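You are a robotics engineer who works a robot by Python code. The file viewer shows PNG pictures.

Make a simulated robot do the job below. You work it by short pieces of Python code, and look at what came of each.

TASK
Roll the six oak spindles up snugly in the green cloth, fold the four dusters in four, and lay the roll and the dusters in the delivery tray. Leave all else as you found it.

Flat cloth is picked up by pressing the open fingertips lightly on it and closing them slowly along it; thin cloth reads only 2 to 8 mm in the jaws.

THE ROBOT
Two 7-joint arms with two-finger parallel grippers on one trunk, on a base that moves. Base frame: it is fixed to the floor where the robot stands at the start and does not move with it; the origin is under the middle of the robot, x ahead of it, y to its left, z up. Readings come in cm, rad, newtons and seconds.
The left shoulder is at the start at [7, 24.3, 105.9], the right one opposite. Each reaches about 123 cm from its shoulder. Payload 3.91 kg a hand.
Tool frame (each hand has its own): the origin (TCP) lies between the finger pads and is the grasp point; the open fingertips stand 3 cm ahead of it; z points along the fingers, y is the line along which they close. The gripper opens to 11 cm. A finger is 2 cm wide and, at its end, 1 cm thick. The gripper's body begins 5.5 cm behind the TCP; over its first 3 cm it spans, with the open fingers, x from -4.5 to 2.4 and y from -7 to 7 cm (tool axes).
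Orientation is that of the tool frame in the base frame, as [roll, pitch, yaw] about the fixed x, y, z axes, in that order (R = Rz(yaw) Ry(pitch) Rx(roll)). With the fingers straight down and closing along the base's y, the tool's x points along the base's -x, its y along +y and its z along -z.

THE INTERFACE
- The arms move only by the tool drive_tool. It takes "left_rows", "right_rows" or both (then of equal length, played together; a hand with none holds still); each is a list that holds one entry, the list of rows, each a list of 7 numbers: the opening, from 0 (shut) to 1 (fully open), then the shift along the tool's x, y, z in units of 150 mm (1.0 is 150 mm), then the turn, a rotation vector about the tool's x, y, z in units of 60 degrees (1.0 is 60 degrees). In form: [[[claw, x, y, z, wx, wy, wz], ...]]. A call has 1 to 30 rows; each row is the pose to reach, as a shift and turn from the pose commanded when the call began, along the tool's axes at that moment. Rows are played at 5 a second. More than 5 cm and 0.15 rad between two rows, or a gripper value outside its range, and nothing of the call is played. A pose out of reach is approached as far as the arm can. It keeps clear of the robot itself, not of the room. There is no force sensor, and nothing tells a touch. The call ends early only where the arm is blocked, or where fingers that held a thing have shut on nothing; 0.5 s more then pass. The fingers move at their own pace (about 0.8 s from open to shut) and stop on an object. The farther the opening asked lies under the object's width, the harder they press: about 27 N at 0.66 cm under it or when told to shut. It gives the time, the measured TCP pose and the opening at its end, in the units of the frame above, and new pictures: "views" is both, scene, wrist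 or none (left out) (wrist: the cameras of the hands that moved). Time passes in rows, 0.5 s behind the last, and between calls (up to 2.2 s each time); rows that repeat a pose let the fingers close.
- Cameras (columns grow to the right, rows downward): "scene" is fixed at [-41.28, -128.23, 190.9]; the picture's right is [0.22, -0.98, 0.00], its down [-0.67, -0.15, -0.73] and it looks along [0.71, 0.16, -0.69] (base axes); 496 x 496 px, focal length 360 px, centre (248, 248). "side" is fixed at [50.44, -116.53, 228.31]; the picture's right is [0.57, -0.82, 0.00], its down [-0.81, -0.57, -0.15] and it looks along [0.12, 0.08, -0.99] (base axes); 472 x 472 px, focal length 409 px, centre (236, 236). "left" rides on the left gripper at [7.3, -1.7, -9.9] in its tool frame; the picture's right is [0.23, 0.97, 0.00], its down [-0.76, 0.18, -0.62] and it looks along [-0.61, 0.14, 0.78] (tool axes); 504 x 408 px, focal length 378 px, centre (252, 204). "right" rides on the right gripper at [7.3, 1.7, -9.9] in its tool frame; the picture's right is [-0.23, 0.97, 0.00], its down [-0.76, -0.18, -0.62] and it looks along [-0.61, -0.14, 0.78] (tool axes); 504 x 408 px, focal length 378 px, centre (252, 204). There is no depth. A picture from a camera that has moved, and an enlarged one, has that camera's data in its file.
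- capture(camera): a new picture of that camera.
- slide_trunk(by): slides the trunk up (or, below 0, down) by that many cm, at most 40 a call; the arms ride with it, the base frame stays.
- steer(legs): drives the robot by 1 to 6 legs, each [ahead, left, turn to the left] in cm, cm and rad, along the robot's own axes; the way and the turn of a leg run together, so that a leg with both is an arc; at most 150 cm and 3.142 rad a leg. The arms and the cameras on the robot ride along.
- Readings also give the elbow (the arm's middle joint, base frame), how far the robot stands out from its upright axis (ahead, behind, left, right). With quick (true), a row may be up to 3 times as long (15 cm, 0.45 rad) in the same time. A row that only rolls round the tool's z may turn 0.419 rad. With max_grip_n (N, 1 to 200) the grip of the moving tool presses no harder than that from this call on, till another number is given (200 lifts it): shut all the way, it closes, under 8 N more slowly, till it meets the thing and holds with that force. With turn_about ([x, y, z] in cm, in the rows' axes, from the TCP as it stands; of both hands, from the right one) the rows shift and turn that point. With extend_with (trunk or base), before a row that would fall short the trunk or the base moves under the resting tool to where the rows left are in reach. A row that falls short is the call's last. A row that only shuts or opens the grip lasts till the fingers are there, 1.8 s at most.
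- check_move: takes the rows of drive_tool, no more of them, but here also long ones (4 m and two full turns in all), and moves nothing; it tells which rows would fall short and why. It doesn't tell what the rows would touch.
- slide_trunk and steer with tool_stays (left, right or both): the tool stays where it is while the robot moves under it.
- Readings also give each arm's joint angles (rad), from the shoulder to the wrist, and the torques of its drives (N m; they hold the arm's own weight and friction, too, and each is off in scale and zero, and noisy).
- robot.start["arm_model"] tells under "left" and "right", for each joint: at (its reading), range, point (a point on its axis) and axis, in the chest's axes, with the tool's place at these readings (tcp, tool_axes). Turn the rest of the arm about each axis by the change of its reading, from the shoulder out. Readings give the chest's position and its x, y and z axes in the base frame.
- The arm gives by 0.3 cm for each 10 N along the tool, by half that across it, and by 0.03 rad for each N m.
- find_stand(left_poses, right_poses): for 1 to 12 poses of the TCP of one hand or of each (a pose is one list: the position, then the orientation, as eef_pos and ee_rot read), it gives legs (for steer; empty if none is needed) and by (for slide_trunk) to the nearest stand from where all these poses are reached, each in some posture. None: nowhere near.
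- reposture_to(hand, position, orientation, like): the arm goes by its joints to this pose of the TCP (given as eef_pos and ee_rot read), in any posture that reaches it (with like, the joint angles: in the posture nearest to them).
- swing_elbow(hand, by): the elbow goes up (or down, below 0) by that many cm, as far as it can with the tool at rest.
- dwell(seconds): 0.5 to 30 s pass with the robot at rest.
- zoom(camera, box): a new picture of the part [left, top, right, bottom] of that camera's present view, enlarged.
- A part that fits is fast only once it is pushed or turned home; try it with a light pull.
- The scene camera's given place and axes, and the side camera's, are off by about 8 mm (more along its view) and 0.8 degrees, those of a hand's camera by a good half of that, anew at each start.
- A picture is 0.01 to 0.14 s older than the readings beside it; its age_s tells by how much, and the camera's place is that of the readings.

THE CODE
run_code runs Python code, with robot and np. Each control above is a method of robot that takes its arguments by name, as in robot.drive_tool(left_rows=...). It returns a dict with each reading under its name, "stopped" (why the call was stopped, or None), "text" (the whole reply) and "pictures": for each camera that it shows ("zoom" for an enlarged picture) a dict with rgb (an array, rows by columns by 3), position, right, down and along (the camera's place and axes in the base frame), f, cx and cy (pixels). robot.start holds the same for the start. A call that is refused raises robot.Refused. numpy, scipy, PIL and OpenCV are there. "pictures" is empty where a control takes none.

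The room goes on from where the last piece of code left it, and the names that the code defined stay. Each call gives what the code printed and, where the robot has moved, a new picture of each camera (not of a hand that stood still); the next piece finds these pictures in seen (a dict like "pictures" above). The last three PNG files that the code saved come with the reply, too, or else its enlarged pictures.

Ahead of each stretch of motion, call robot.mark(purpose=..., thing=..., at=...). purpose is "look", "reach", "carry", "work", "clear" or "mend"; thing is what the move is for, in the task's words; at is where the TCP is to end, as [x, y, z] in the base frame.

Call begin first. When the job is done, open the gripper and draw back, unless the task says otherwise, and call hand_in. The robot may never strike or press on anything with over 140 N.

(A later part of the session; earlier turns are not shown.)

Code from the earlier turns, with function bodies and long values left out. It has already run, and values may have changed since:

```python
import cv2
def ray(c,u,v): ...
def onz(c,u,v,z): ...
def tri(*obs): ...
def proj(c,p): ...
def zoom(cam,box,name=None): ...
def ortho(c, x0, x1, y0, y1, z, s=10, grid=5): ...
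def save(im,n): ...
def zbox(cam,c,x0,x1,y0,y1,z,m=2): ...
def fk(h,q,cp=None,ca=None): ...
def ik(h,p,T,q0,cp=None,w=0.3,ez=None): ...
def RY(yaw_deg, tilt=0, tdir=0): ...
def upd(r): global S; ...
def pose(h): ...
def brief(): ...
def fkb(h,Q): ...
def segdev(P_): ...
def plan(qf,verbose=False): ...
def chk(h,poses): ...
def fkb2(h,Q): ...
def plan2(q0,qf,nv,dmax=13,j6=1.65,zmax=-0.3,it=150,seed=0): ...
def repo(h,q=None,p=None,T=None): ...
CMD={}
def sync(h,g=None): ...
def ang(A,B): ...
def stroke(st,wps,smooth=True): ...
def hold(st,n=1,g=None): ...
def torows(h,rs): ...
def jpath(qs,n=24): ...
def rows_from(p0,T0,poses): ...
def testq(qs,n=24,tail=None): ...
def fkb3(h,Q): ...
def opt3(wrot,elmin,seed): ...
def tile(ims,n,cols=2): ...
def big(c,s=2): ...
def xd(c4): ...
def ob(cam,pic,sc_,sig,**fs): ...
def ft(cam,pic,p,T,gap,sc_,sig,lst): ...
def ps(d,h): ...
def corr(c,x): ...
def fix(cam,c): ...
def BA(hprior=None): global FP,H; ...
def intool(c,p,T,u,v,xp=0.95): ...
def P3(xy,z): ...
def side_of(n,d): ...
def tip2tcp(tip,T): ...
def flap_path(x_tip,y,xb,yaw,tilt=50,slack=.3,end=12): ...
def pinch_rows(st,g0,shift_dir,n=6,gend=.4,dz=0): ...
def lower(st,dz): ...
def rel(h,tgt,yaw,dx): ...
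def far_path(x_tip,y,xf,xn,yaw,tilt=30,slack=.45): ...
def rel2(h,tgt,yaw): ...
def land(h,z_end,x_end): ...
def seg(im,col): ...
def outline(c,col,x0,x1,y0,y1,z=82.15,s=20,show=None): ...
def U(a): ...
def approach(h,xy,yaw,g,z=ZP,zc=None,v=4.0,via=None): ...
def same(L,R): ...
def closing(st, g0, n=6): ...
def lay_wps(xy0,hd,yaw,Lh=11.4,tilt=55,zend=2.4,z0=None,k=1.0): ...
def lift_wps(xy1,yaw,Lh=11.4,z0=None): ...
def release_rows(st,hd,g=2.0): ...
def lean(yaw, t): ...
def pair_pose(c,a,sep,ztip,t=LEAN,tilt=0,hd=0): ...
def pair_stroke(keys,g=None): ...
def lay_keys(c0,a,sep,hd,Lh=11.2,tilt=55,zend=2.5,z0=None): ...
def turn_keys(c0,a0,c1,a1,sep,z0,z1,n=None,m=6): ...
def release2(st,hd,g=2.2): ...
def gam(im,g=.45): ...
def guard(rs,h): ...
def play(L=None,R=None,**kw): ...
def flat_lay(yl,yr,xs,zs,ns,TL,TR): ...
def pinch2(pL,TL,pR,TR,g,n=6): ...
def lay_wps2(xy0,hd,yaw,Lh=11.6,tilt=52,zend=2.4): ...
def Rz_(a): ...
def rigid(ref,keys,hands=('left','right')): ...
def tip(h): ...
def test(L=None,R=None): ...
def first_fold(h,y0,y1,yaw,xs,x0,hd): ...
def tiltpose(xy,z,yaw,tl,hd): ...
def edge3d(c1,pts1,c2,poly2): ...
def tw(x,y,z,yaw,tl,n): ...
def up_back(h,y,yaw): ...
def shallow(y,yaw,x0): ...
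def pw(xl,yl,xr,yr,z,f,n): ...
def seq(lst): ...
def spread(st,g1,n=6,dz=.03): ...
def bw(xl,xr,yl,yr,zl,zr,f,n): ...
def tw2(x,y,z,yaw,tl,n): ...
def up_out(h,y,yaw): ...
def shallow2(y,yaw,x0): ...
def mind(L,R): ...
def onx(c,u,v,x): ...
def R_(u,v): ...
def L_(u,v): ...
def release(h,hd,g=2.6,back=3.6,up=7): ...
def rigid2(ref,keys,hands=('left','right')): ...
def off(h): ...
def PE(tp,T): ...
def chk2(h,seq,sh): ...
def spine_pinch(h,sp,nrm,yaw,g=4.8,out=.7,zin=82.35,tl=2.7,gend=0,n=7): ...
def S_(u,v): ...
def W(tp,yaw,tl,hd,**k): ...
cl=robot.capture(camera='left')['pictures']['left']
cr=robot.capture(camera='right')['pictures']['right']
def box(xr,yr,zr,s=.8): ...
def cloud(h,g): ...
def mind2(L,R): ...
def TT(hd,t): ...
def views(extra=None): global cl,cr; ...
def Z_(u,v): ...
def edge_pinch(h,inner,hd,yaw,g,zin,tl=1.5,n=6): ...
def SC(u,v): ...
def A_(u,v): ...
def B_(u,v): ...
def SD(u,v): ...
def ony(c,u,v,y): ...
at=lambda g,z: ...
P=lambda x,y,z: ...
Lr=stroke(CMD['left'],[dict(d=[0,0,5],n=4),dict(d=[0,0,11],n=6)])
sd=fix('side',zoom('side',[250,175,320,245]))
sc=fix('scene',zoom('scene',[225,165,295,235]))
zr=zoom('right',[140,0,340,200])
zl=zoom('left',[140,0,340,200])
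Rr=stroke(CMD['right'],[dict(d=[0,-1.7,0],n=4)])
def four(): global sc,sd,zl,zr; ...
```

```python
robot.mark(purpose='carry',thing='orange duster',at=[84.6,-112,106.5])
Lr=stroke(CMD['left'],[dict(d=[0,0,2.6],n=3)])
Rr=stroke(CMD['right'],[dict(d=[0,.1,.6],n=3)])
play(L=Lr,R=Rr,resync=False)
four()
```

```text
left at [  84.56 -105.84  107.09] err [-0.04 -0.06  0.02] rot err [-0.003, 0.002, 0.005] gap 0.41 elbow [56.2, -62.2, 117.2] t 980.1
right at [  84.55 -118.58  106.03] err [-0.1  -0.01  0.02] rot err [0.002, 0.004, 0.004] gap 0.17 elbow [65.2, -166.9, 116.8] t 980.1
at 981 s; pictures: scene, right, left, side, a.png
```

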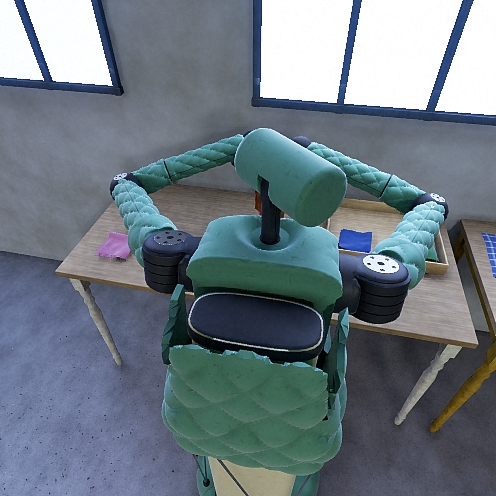

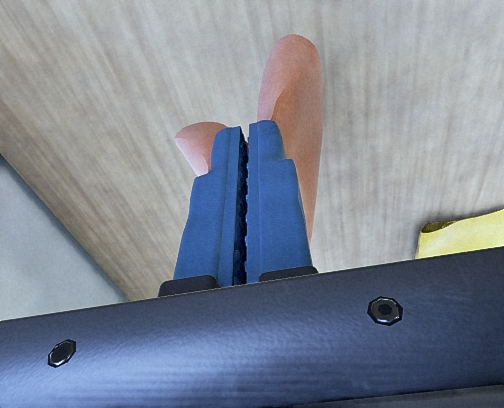

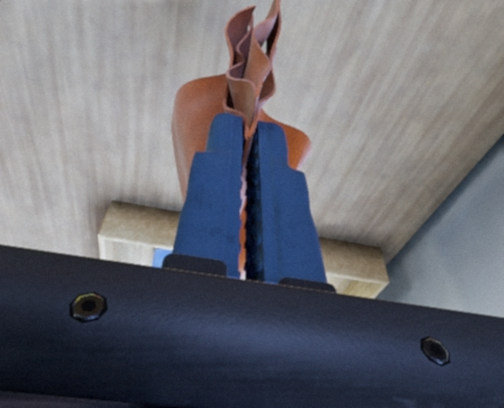

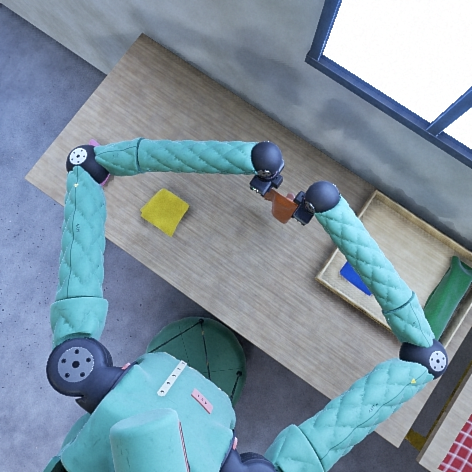

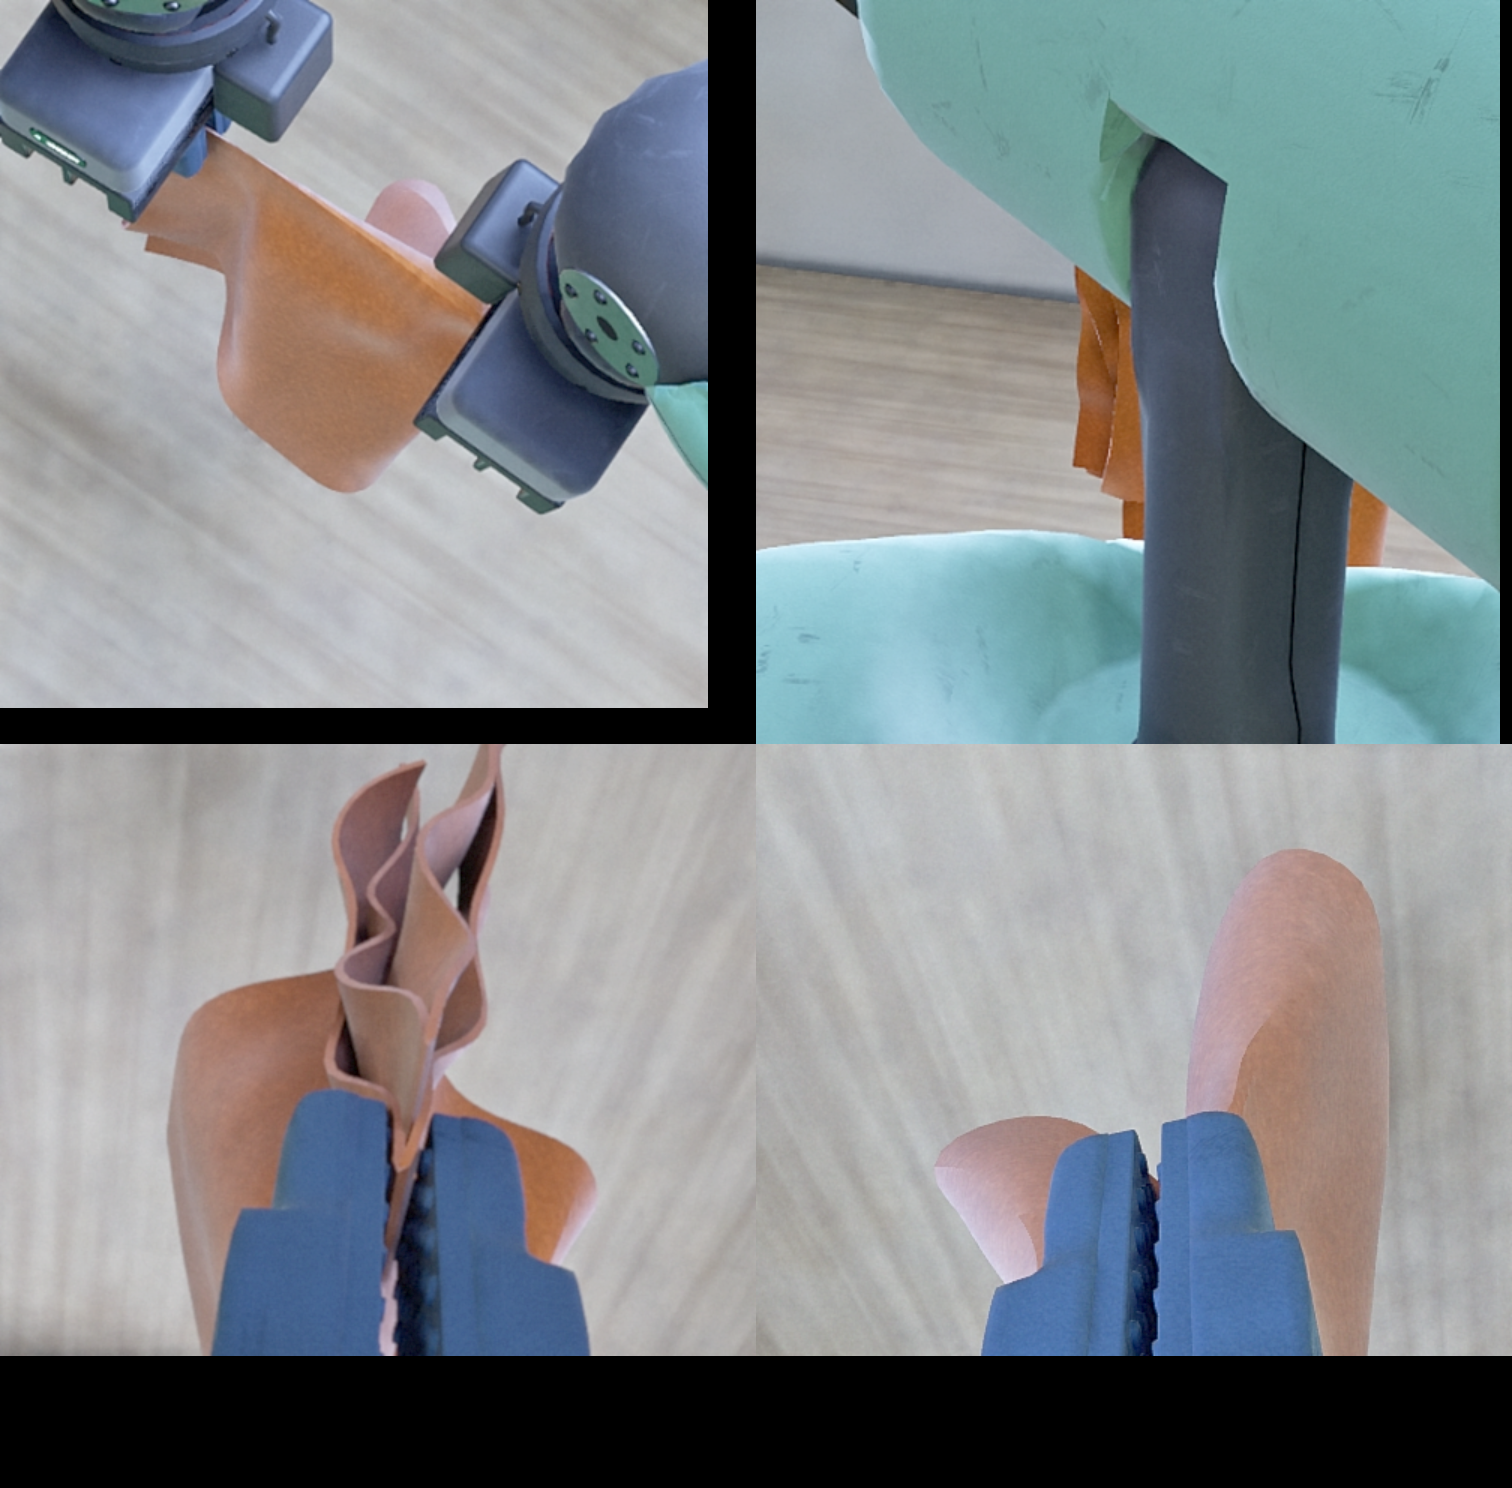

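```python
sd=fix('side',zoom('side',[305,180,472,365]))
sc=fix('scene',zoom('scene',[320,180,460,290]))
tile([gam(ortho(sd,70,113,-187,-134,83.6,s=17,grid=5),.8),gam(ortho(sc,70,113,-187,-134,83.6,s=17,grid=5),.8)],'a.png')
print(tip('left'),tip('right'))
```

```text
[  84.6 -106.2  104.1] [  84.65 -118.2   103.03]
at 981 s; pictures: a.png
```

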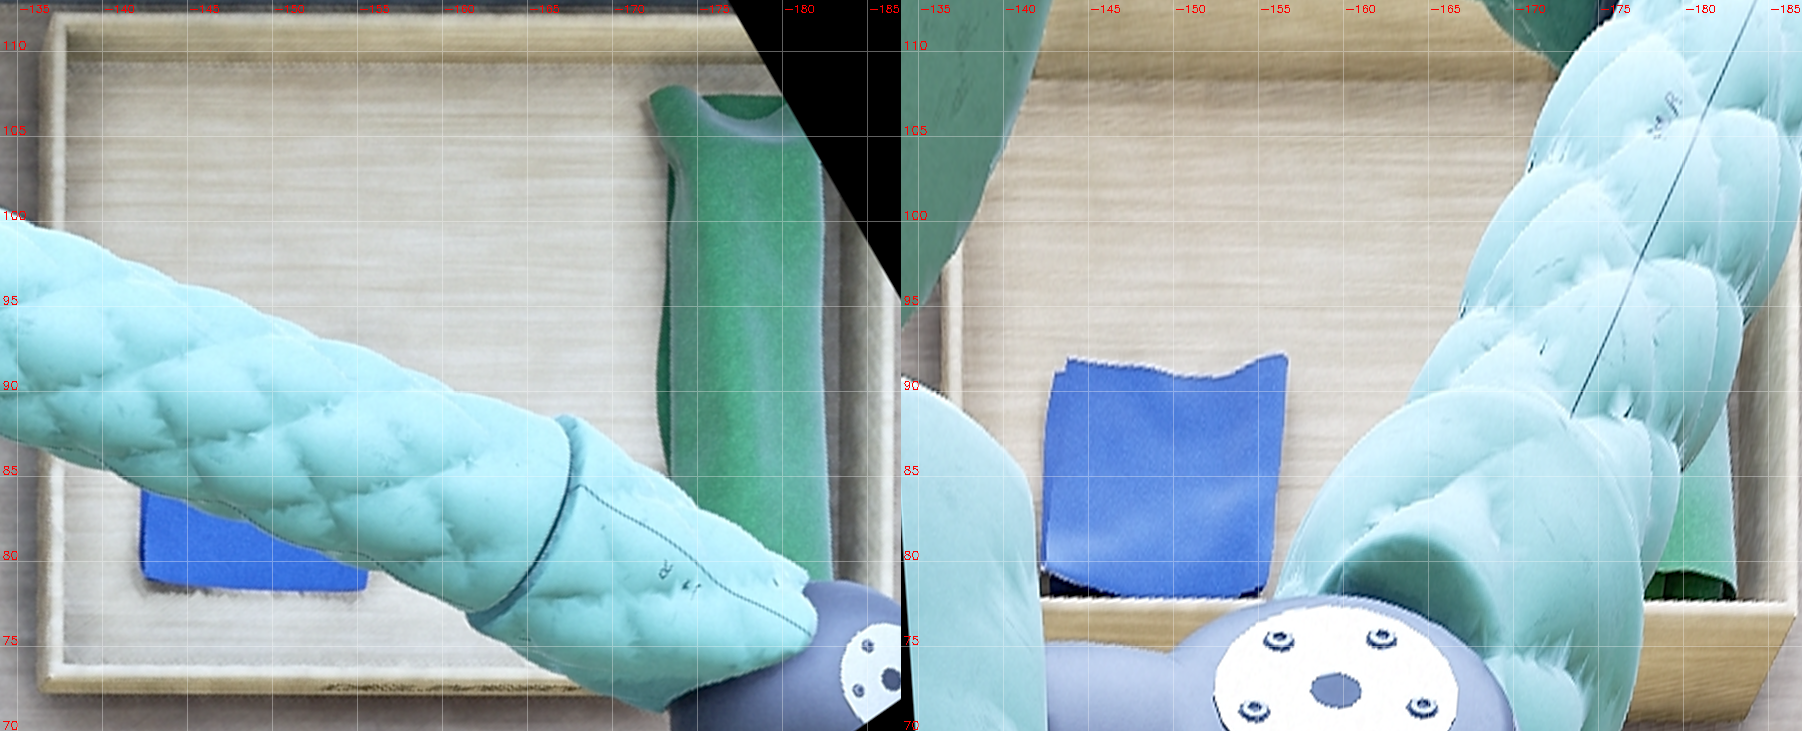

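```python
F=82.9
ref=(tip('left')+tip('right'))/2; print(ref)
def lay_keys(x0,y0,y1):
    return [((x0,y0,F+15.5),0,4,180,2.2),((x0-.4,y0,F+12.0),0,7,180,2.2),((x0-2.4,y0,F+10.8),0,10,180,1.6),((x0-6,y0,F+9.2),0,15,180,2.4),((x0-10.5,y0,F+7.0),0,21,180,2.8),((x0-15,(y0+y1)/2,F+4.9),0,26,180,2.8)]
keys=[((90,-130,104.2),0,1,180,5),((98,-158,104.0),0,2,180,7),((99.3,-165.8,102.0),0,3,180,3)]+lay_keys(99.3,-165.8,-165.4)+[((79.8,-165.4,F+2.5),0,30,180,3)]
Lr,Rr=rigid2(ref,keys)
print(mind2(Lr,Rr)); test(Lr,Rr)
```

```text
[  84.62 -112.2   103.56]
(3.95, 33, [-5.5, 3.5, -7.5], [-5.5, -3.5, -8.3])
left 34 rows; max step 4.16 0.037
right 34 rows; max step 4.16 0.037
every row is in reach
at 981 s; pictures: scene, side
```

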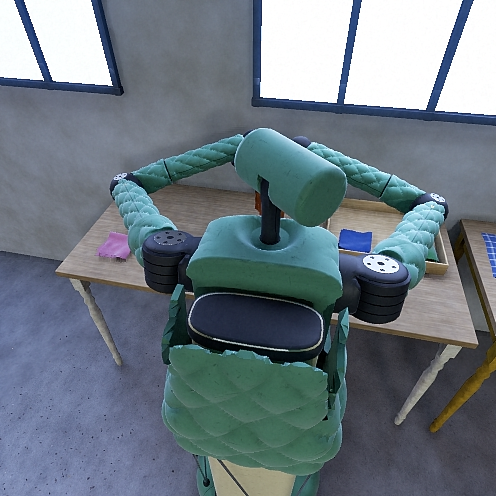

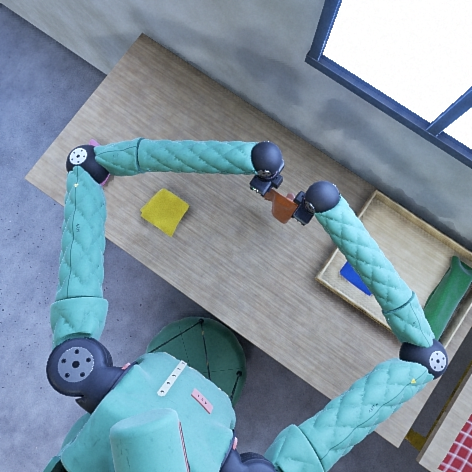

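```python
C0={h:CMD[h] for h in CMD}
def rig(ref,keys,C,start=None):
    ref=np.array(ref,float)
    Wp=[dict(p=np.array(xyz,float),T=TT(hd,tl)@Rz_(dy),n=n) for xyz,dy,tl,hd,n in keys]
    st=(ref,np.eye(3),0) if start is None else (np.array(start[0],float),TT(start[3],start[2])@Rz_(start[1]),0)
    fr=stroke(st,Wp)
    return [[(p+M@(C[h][0]-ref),M@C[h][1],C[h][2]) for p,M,_ in fr] for h in ('left','right')]
k1=[((86,-116,104.2),0,1,180,2),((92,-134,104.4),0,5,180,5.5),((98,-160,104.0),0,10,180,8),((99.0,-165.6,102.2),0,11,180,3.5),((99.0,-165.8,F+15.8),0,11,180,2.5)]
Lr,Rr=rig(ref,k1,C0)
print(mind2(Lr,Rr))
robot.mark(purpose='carry',thing='orange duster',at=[98.5,-165.8,101.6])
play(L=Lr,R=Rr,resync=False)
sd=fix('side',zoom('side',[350,225,450,325]))
sc=fix('scene',zoom('scene',[335,160,425,250]))
views([gam(cv2.resize(i['rgb'],None,fx=1.5,fy=1.5),.7) for i in (sd,sc)])
```

```text
(3.95, 23, [-5.5, 3.5, -7.5], [-5.5, -3.5, -8.3])
left at [  98.35 -159.66  102.16] err [ 0.04 -0.28  0.02] rot err [-0.001, -0.002, -0.003] gap 0.38 elbow [66.1, -114.3, 120.2] t 985.9
right at [  98.44 -172.39  100.99] err [-0.12 -0.22 -0.11] rot err [0.004, -0.002, -0.003] gap 0.17 elbow [46.0, -189.8, 118.8] t 985.9
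at 987 s; pictures: scene, right, left, side, b.png
```

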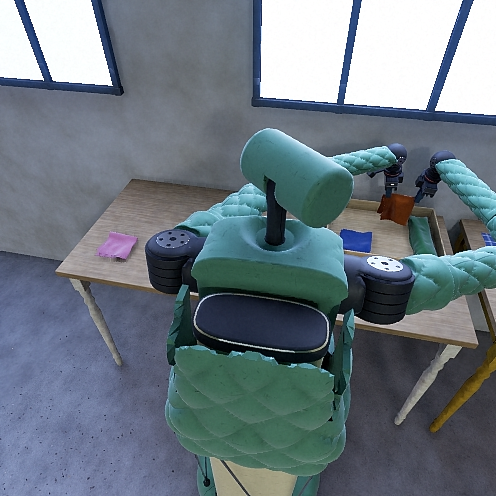

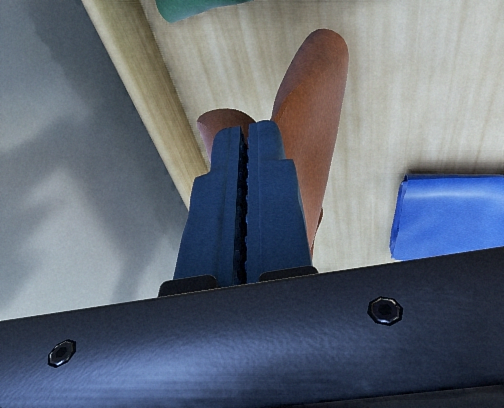

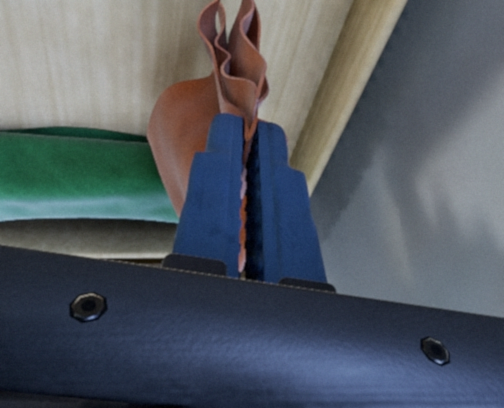

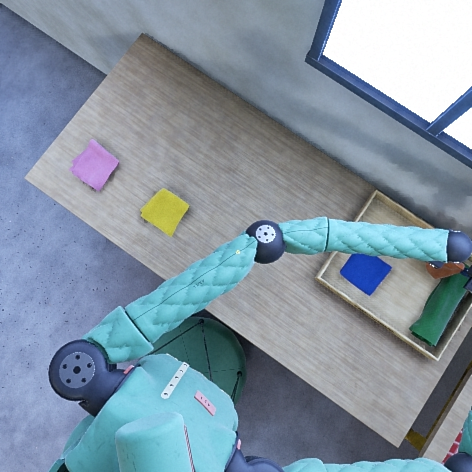

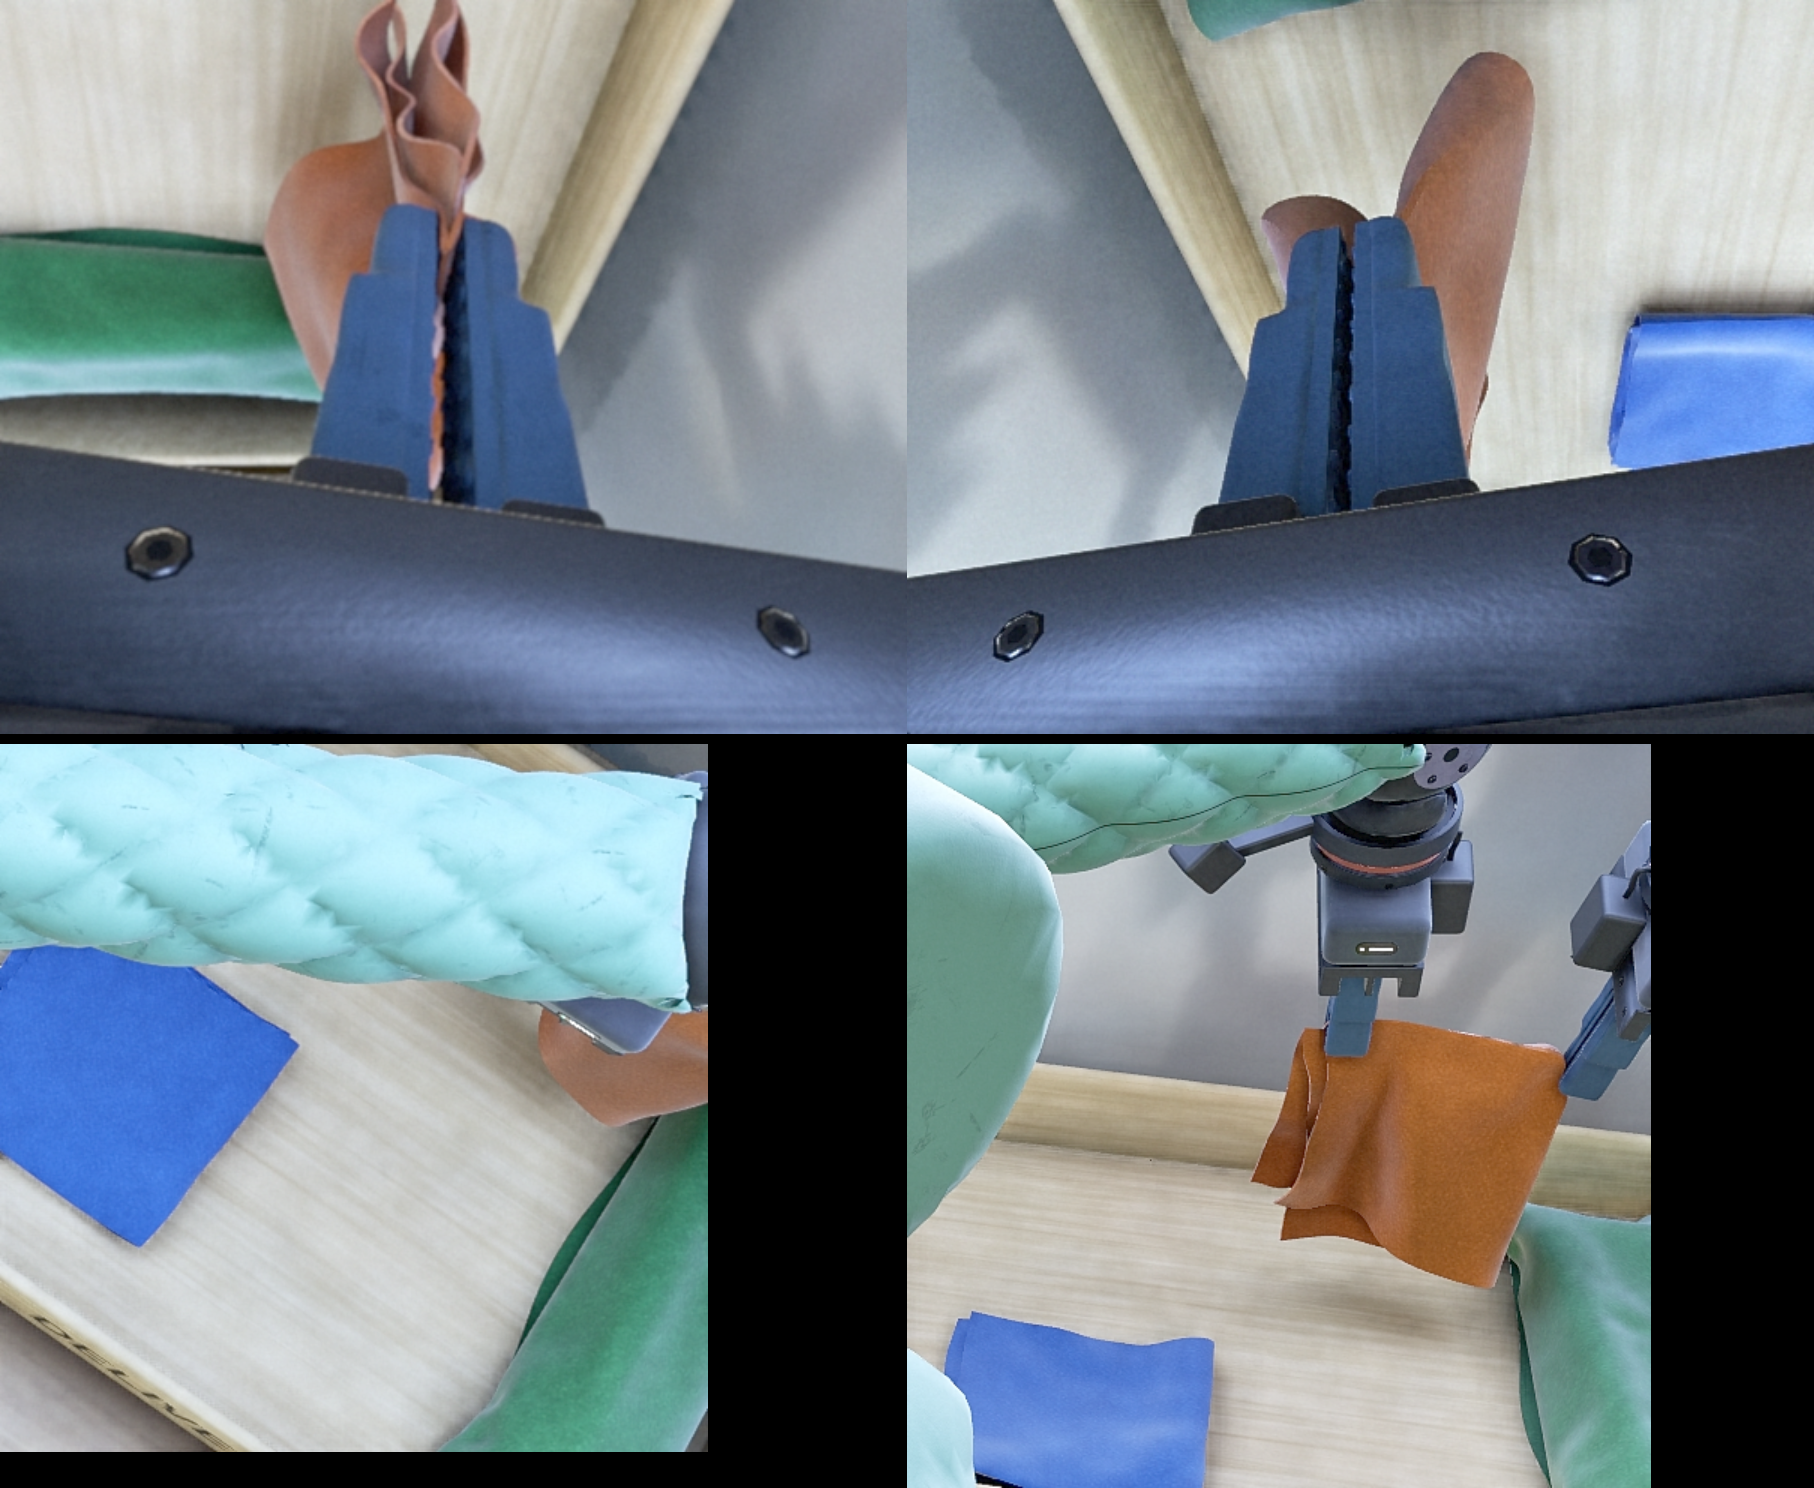

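```python
C1={'left':(C0['left'][0]+[0,0,-.75],)+C0['left'][1:],'right':(C0['right'][0]+[0,0,.75],)+C0['right'][1:]}
def frames(h,C,keys):
    out=[]
    for xyz,dy,tl,hd,n in keys:
        M=TT(hd,tl)@Rz_(dy);out.append(dict(p=np.array(xyz,float)+M@(C[h][0]-ref),T=M@C[h][1],n=n))
    return out
k2=[((99.0,-165.8,F+12.9),0,12,180,2.5),((96.2,-165.8,F+11.0),0,15,180,2.2),((92.2,-165.8,F+9.0),0,19,180,2.6),((87.7,-165.7,F+6.8),0,23,180,2.8),((84.5,-165.6,F+5.0),0,26,180,2.4)]
Lr=stroke(CMD['left'],frames('left',C1,k2));Rr=stroke(CMD['right'],frames('right',C1,k2))
print(mind2(Lr,Rr))
robot.mark(purpose='carry',thing='orange duster',at=[83.2,-165.6,90.6])
play(L=Lr,R=Rr,resync=False)
sd=fix('side',zoom('side',[340,235,440,335]))
sc=fix('scene',zoom('scene',[340,185,430,275]))
views([gam(cv2.resize(i['rgb'],None,fx=1.5,fy=1.5),.7) for i in (sd,sc)])
```

```text
(3.84, 2, [-5.5, 2.7, -7.5], [-5.5, -2.7, -7.5])
left at [  83.34 -159.37   90.34] err [ 0.07 -0.19 -0.03] rot err [0.002, 0.002, 0.0] gap 0.38 elbow [66.4, -106.8, 112.1] t 990.4
right at [  83.05 -172.13   90.59] err [-0.07 -0.16 -0.19] rot err [0.002, -0.001, -0.001] gap 0.17 elbow [30.8, -196.8, 119.9] t 990.4
at 990 s; pictures: scene, right, left, side, b.png
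```

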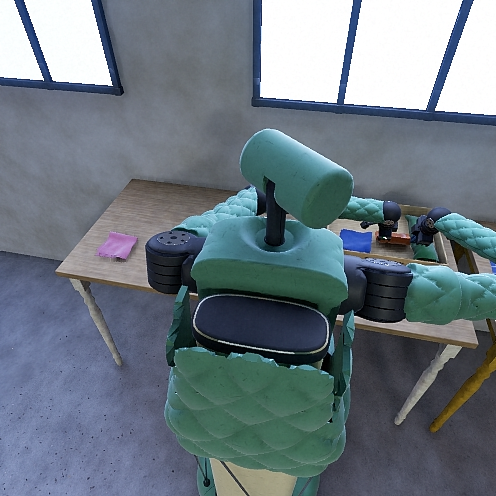

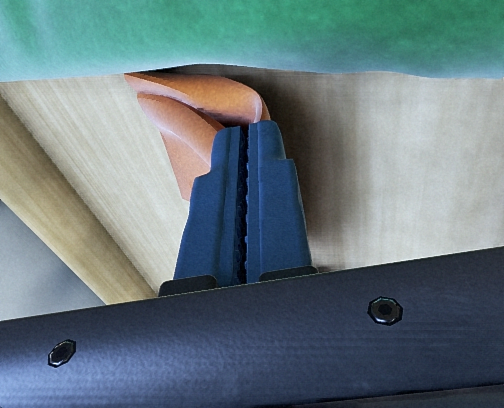

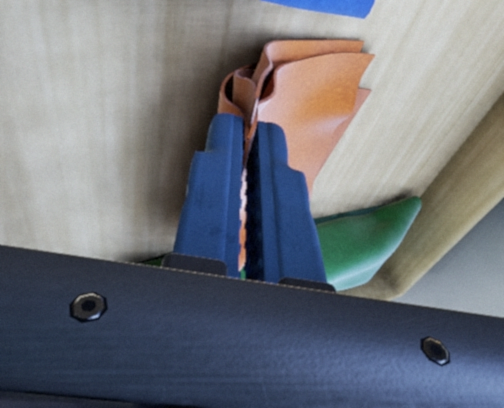

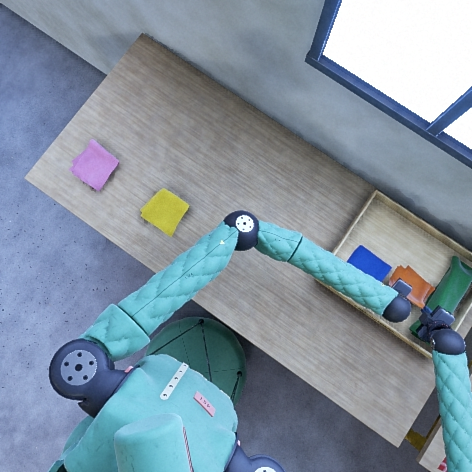

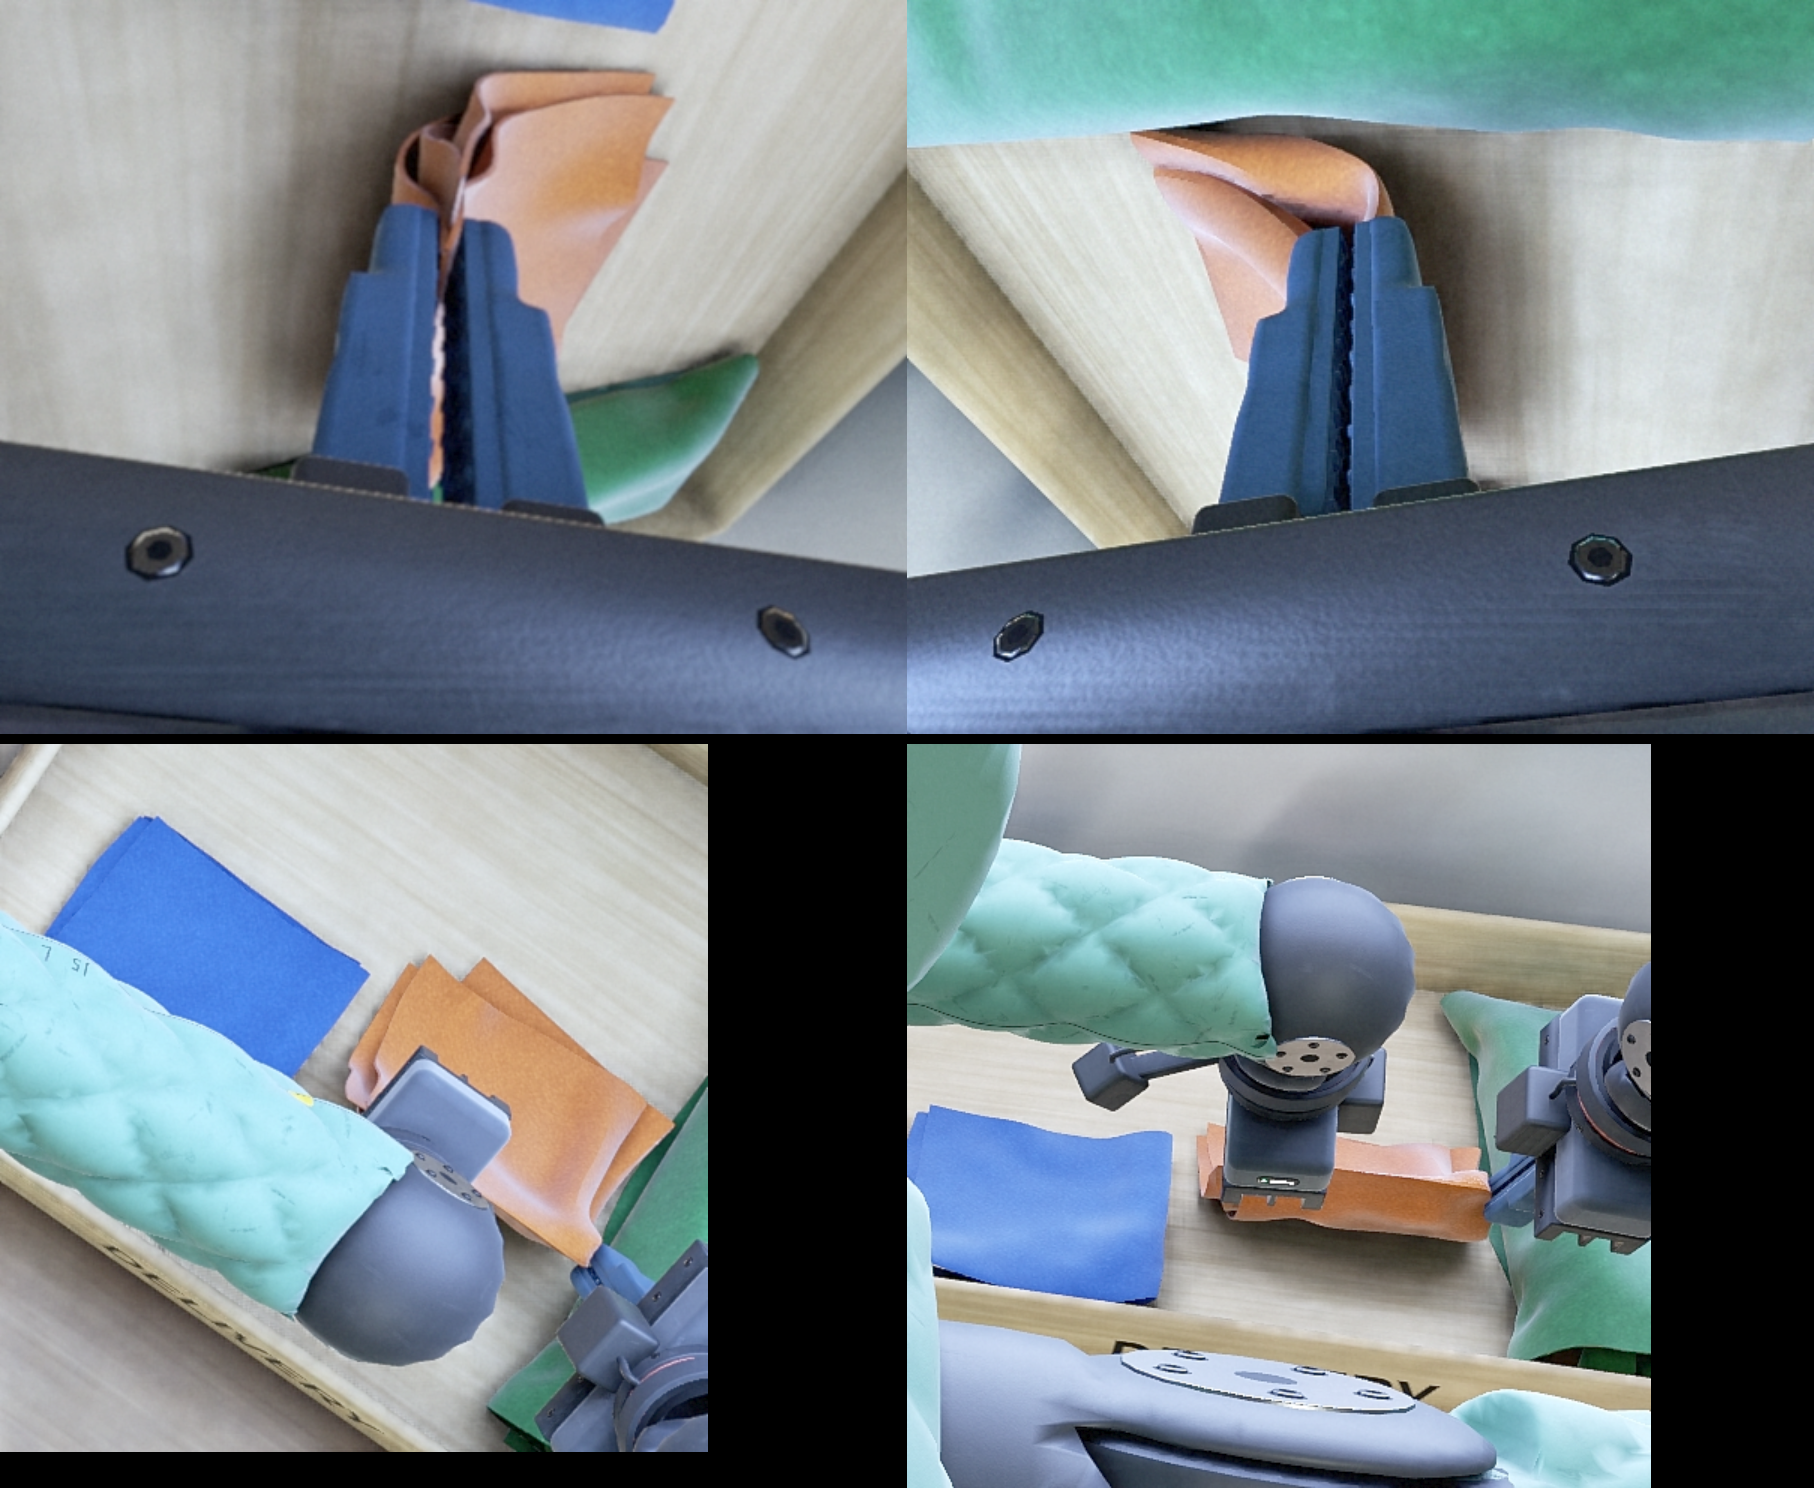

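```python
k3=[((81.6,-165.3,F+3.3),0,29,180,2.2),((79.7,-165.0,F+2.1),0,31,180,2)]
Lr=stroke(CMD['left'],frames('left',C1,k3));Rr=stroke(CMD['right'],frames('right',C1,k3))
print(mind2(Lr,Rr))
robot.mark(purpose='carry',thing='orange duster',at=[78.2,-165.0,87.6])
play(L=Lr,R=Rr,resync=False)
print(tip('left'),tip('right'))
sd=fix('side',zoom('side',[340,235,440,335]))
sc=fix('scene',zoom('scene',[340,185,430,275]))
views([gam(cv2.resize(i['rgb'],None,fx=1.5,fy=1.5),.7) for i in (sd,sc)])
```

```text
(3.85, 0, [-5.5, 3.5, -7.5], [-5.5, -3.5, -7.5])
left at [  78.25 -158.76   87.31] err [-0.01 -0.18 -0.04] rot err [0.003, 0.001, -0.003] gap 0.38 elbow [66.1, -105.9, 110.5] t 992.0
right at [  77.98 -171.58   87.62] err [-0.1  -0.21 -0.13] rot err [0.005, 0.0, 0.002] gap 0.17 elbow [27.0, -197.8, 121.2] t 992.0
[  79.79 -159.     84.8 ] [  79.61 -171.     85.2 ]
at 992 s; pictures: scene, right, left, side, b.png
```

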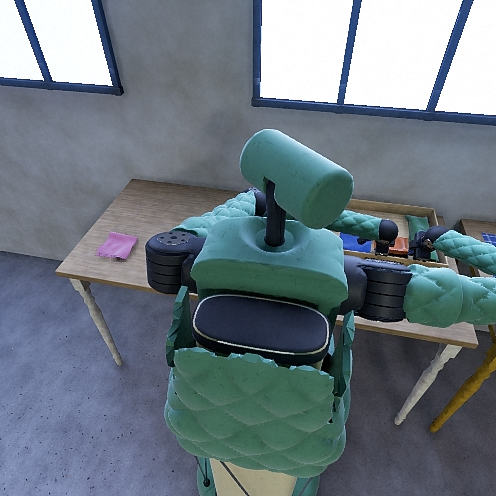

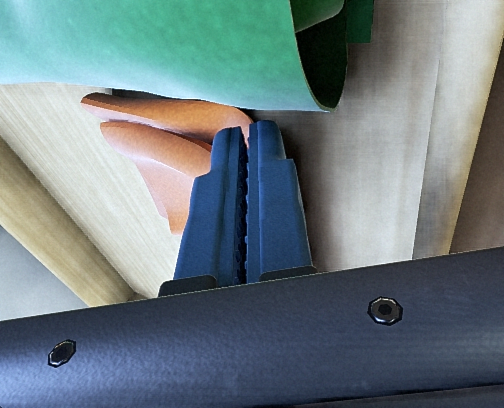

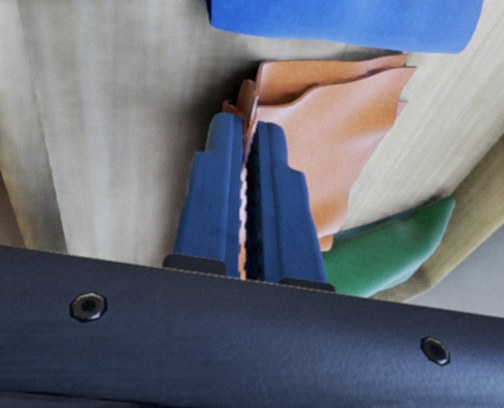

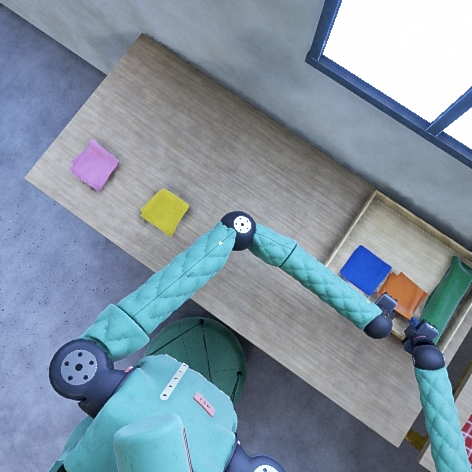

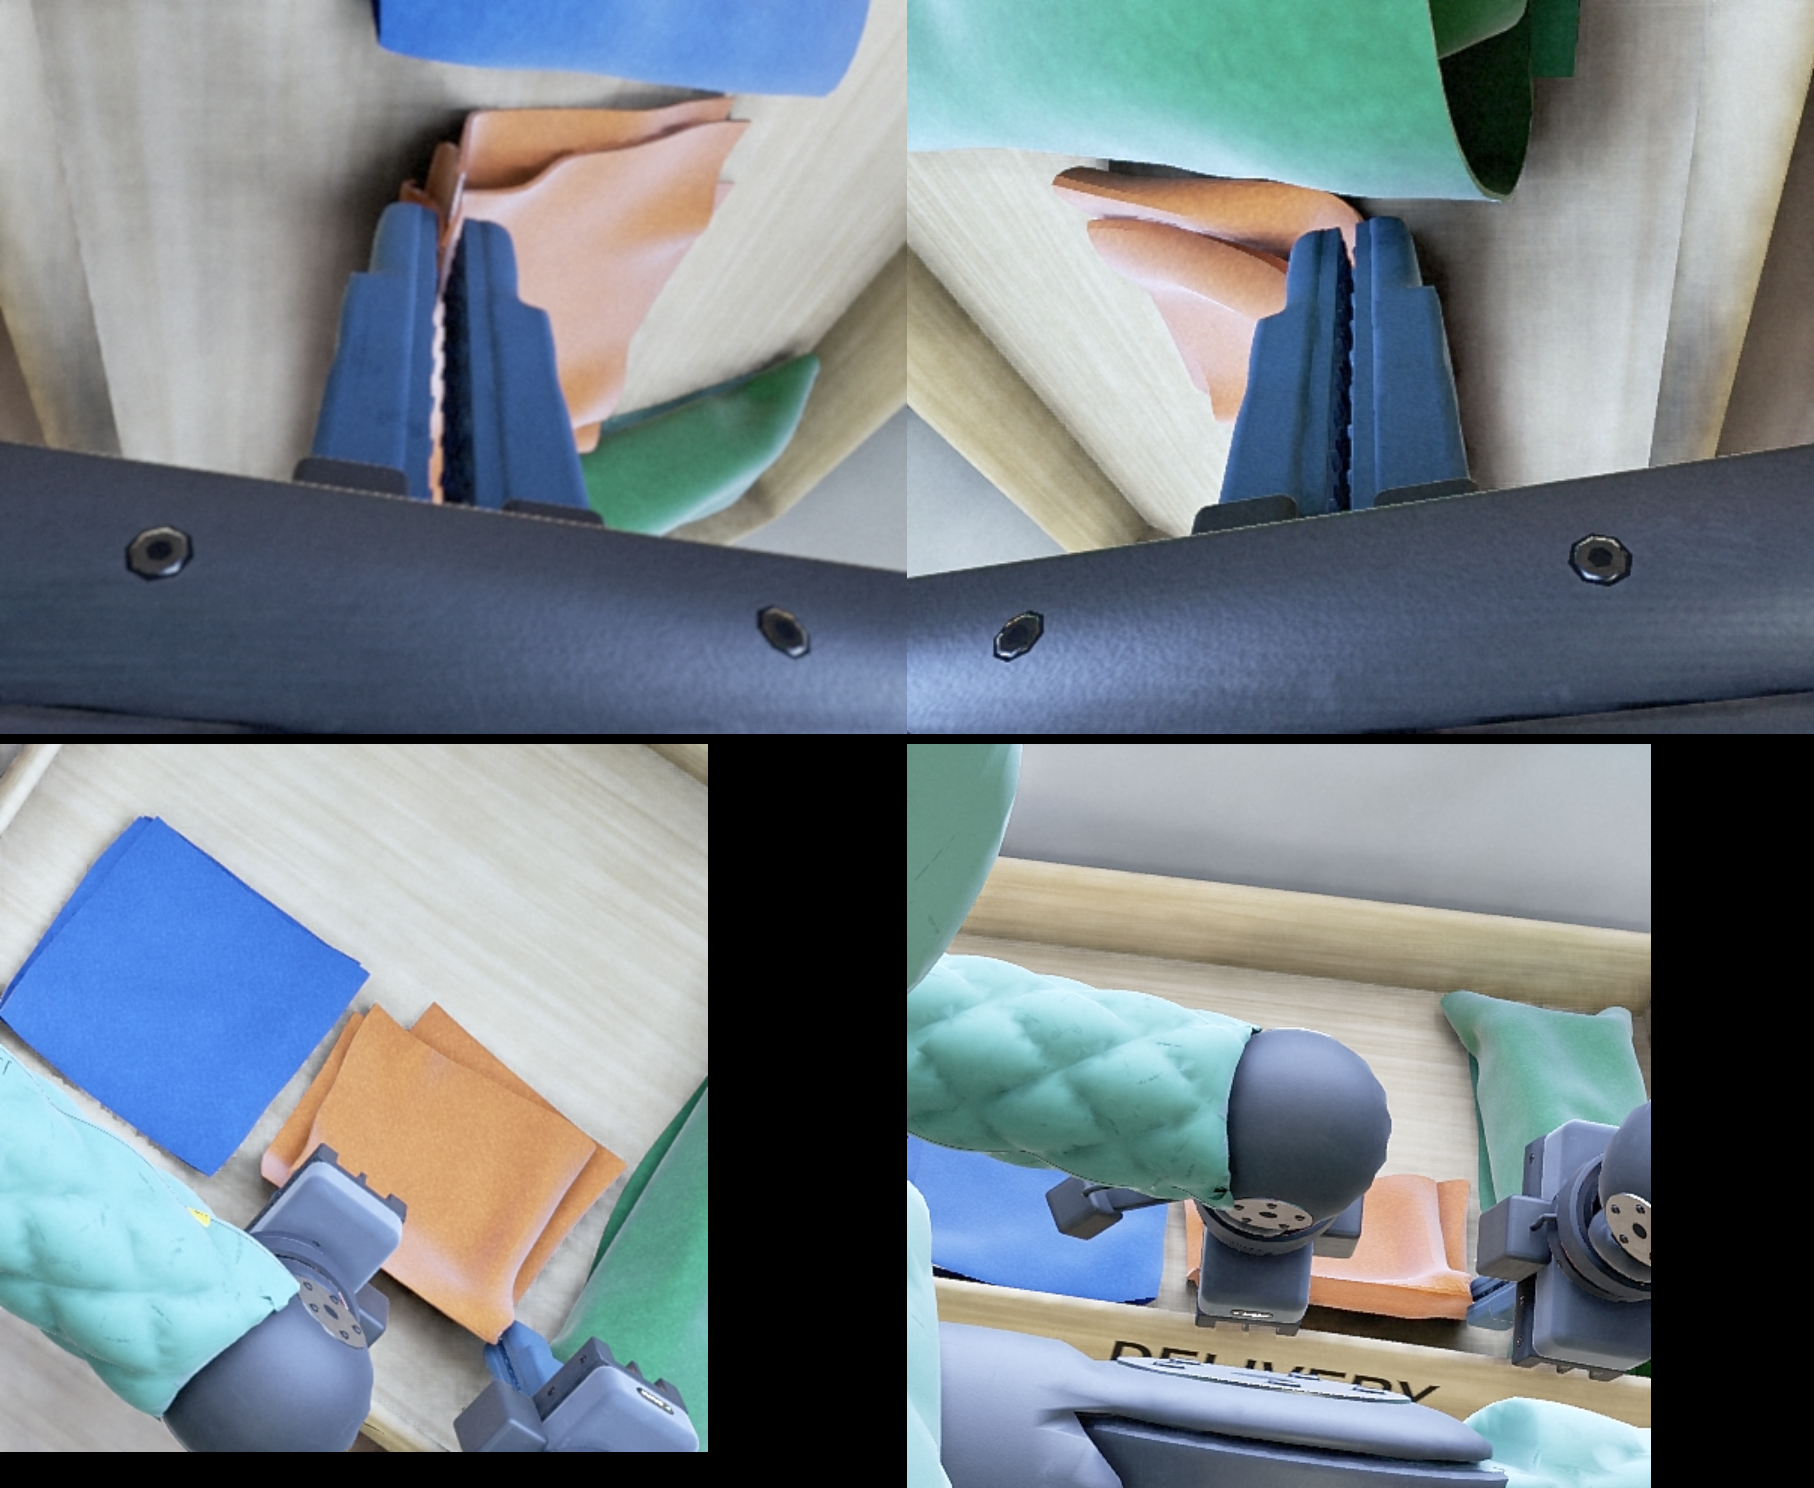

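```python
def rel2(h):
    p,T,_=CMD[h];b=-T[:,2].copy();b[1]=0;b/=np.linalg.norm(b)
    return stroke(CMD[h],[dict(d=b*.5+[-.2,0,0],g=2.0,n=3),dict(d=b*2.2,n=2.5),dict(d=b*3+[0,0,1],n=2),dict(d=[-2,0,8],n=3)])
Lr,Rr=rel2('left'),rel2('right')
print(mind2(Lr,Rr))
robot.mark(purpose='clear',thing='orange duster',at=Lr[-1][0].round(1).tolist())
play(L=Lr,R=Rr,resync=False)
sd=fix('side',zoom('side',[340,235,440,335]))
sc=fix('scene',zoom('scene',[340,185,430,275]))
views([gam(cv2.resize(i['rgb'],None,fx=1.5,fy=1.5),.7) for i in (sd,sc)])
```

```text
(3.85, 0, [-5.5, -3.5, -7.5], [-5.5, 3.5, -7.5])
left at [  73.18 -158.49  101.18] err [ 0.06  0.09 -0.06] rot err [0.005, 0.003, -0.003] gap 1.91 elbow [67.9, -105.4, 117.0] t 995.8
right at [  72.92 -171.44  101.54] err [-0.02 -0.07 -0.1 ] rot err [0.003, 0.003, 0.002] gap 1.88 elbow [20.39, -199.0, 127.4] t 995.8
at 996 s; pictures: scene, right, left, side, b.png
```

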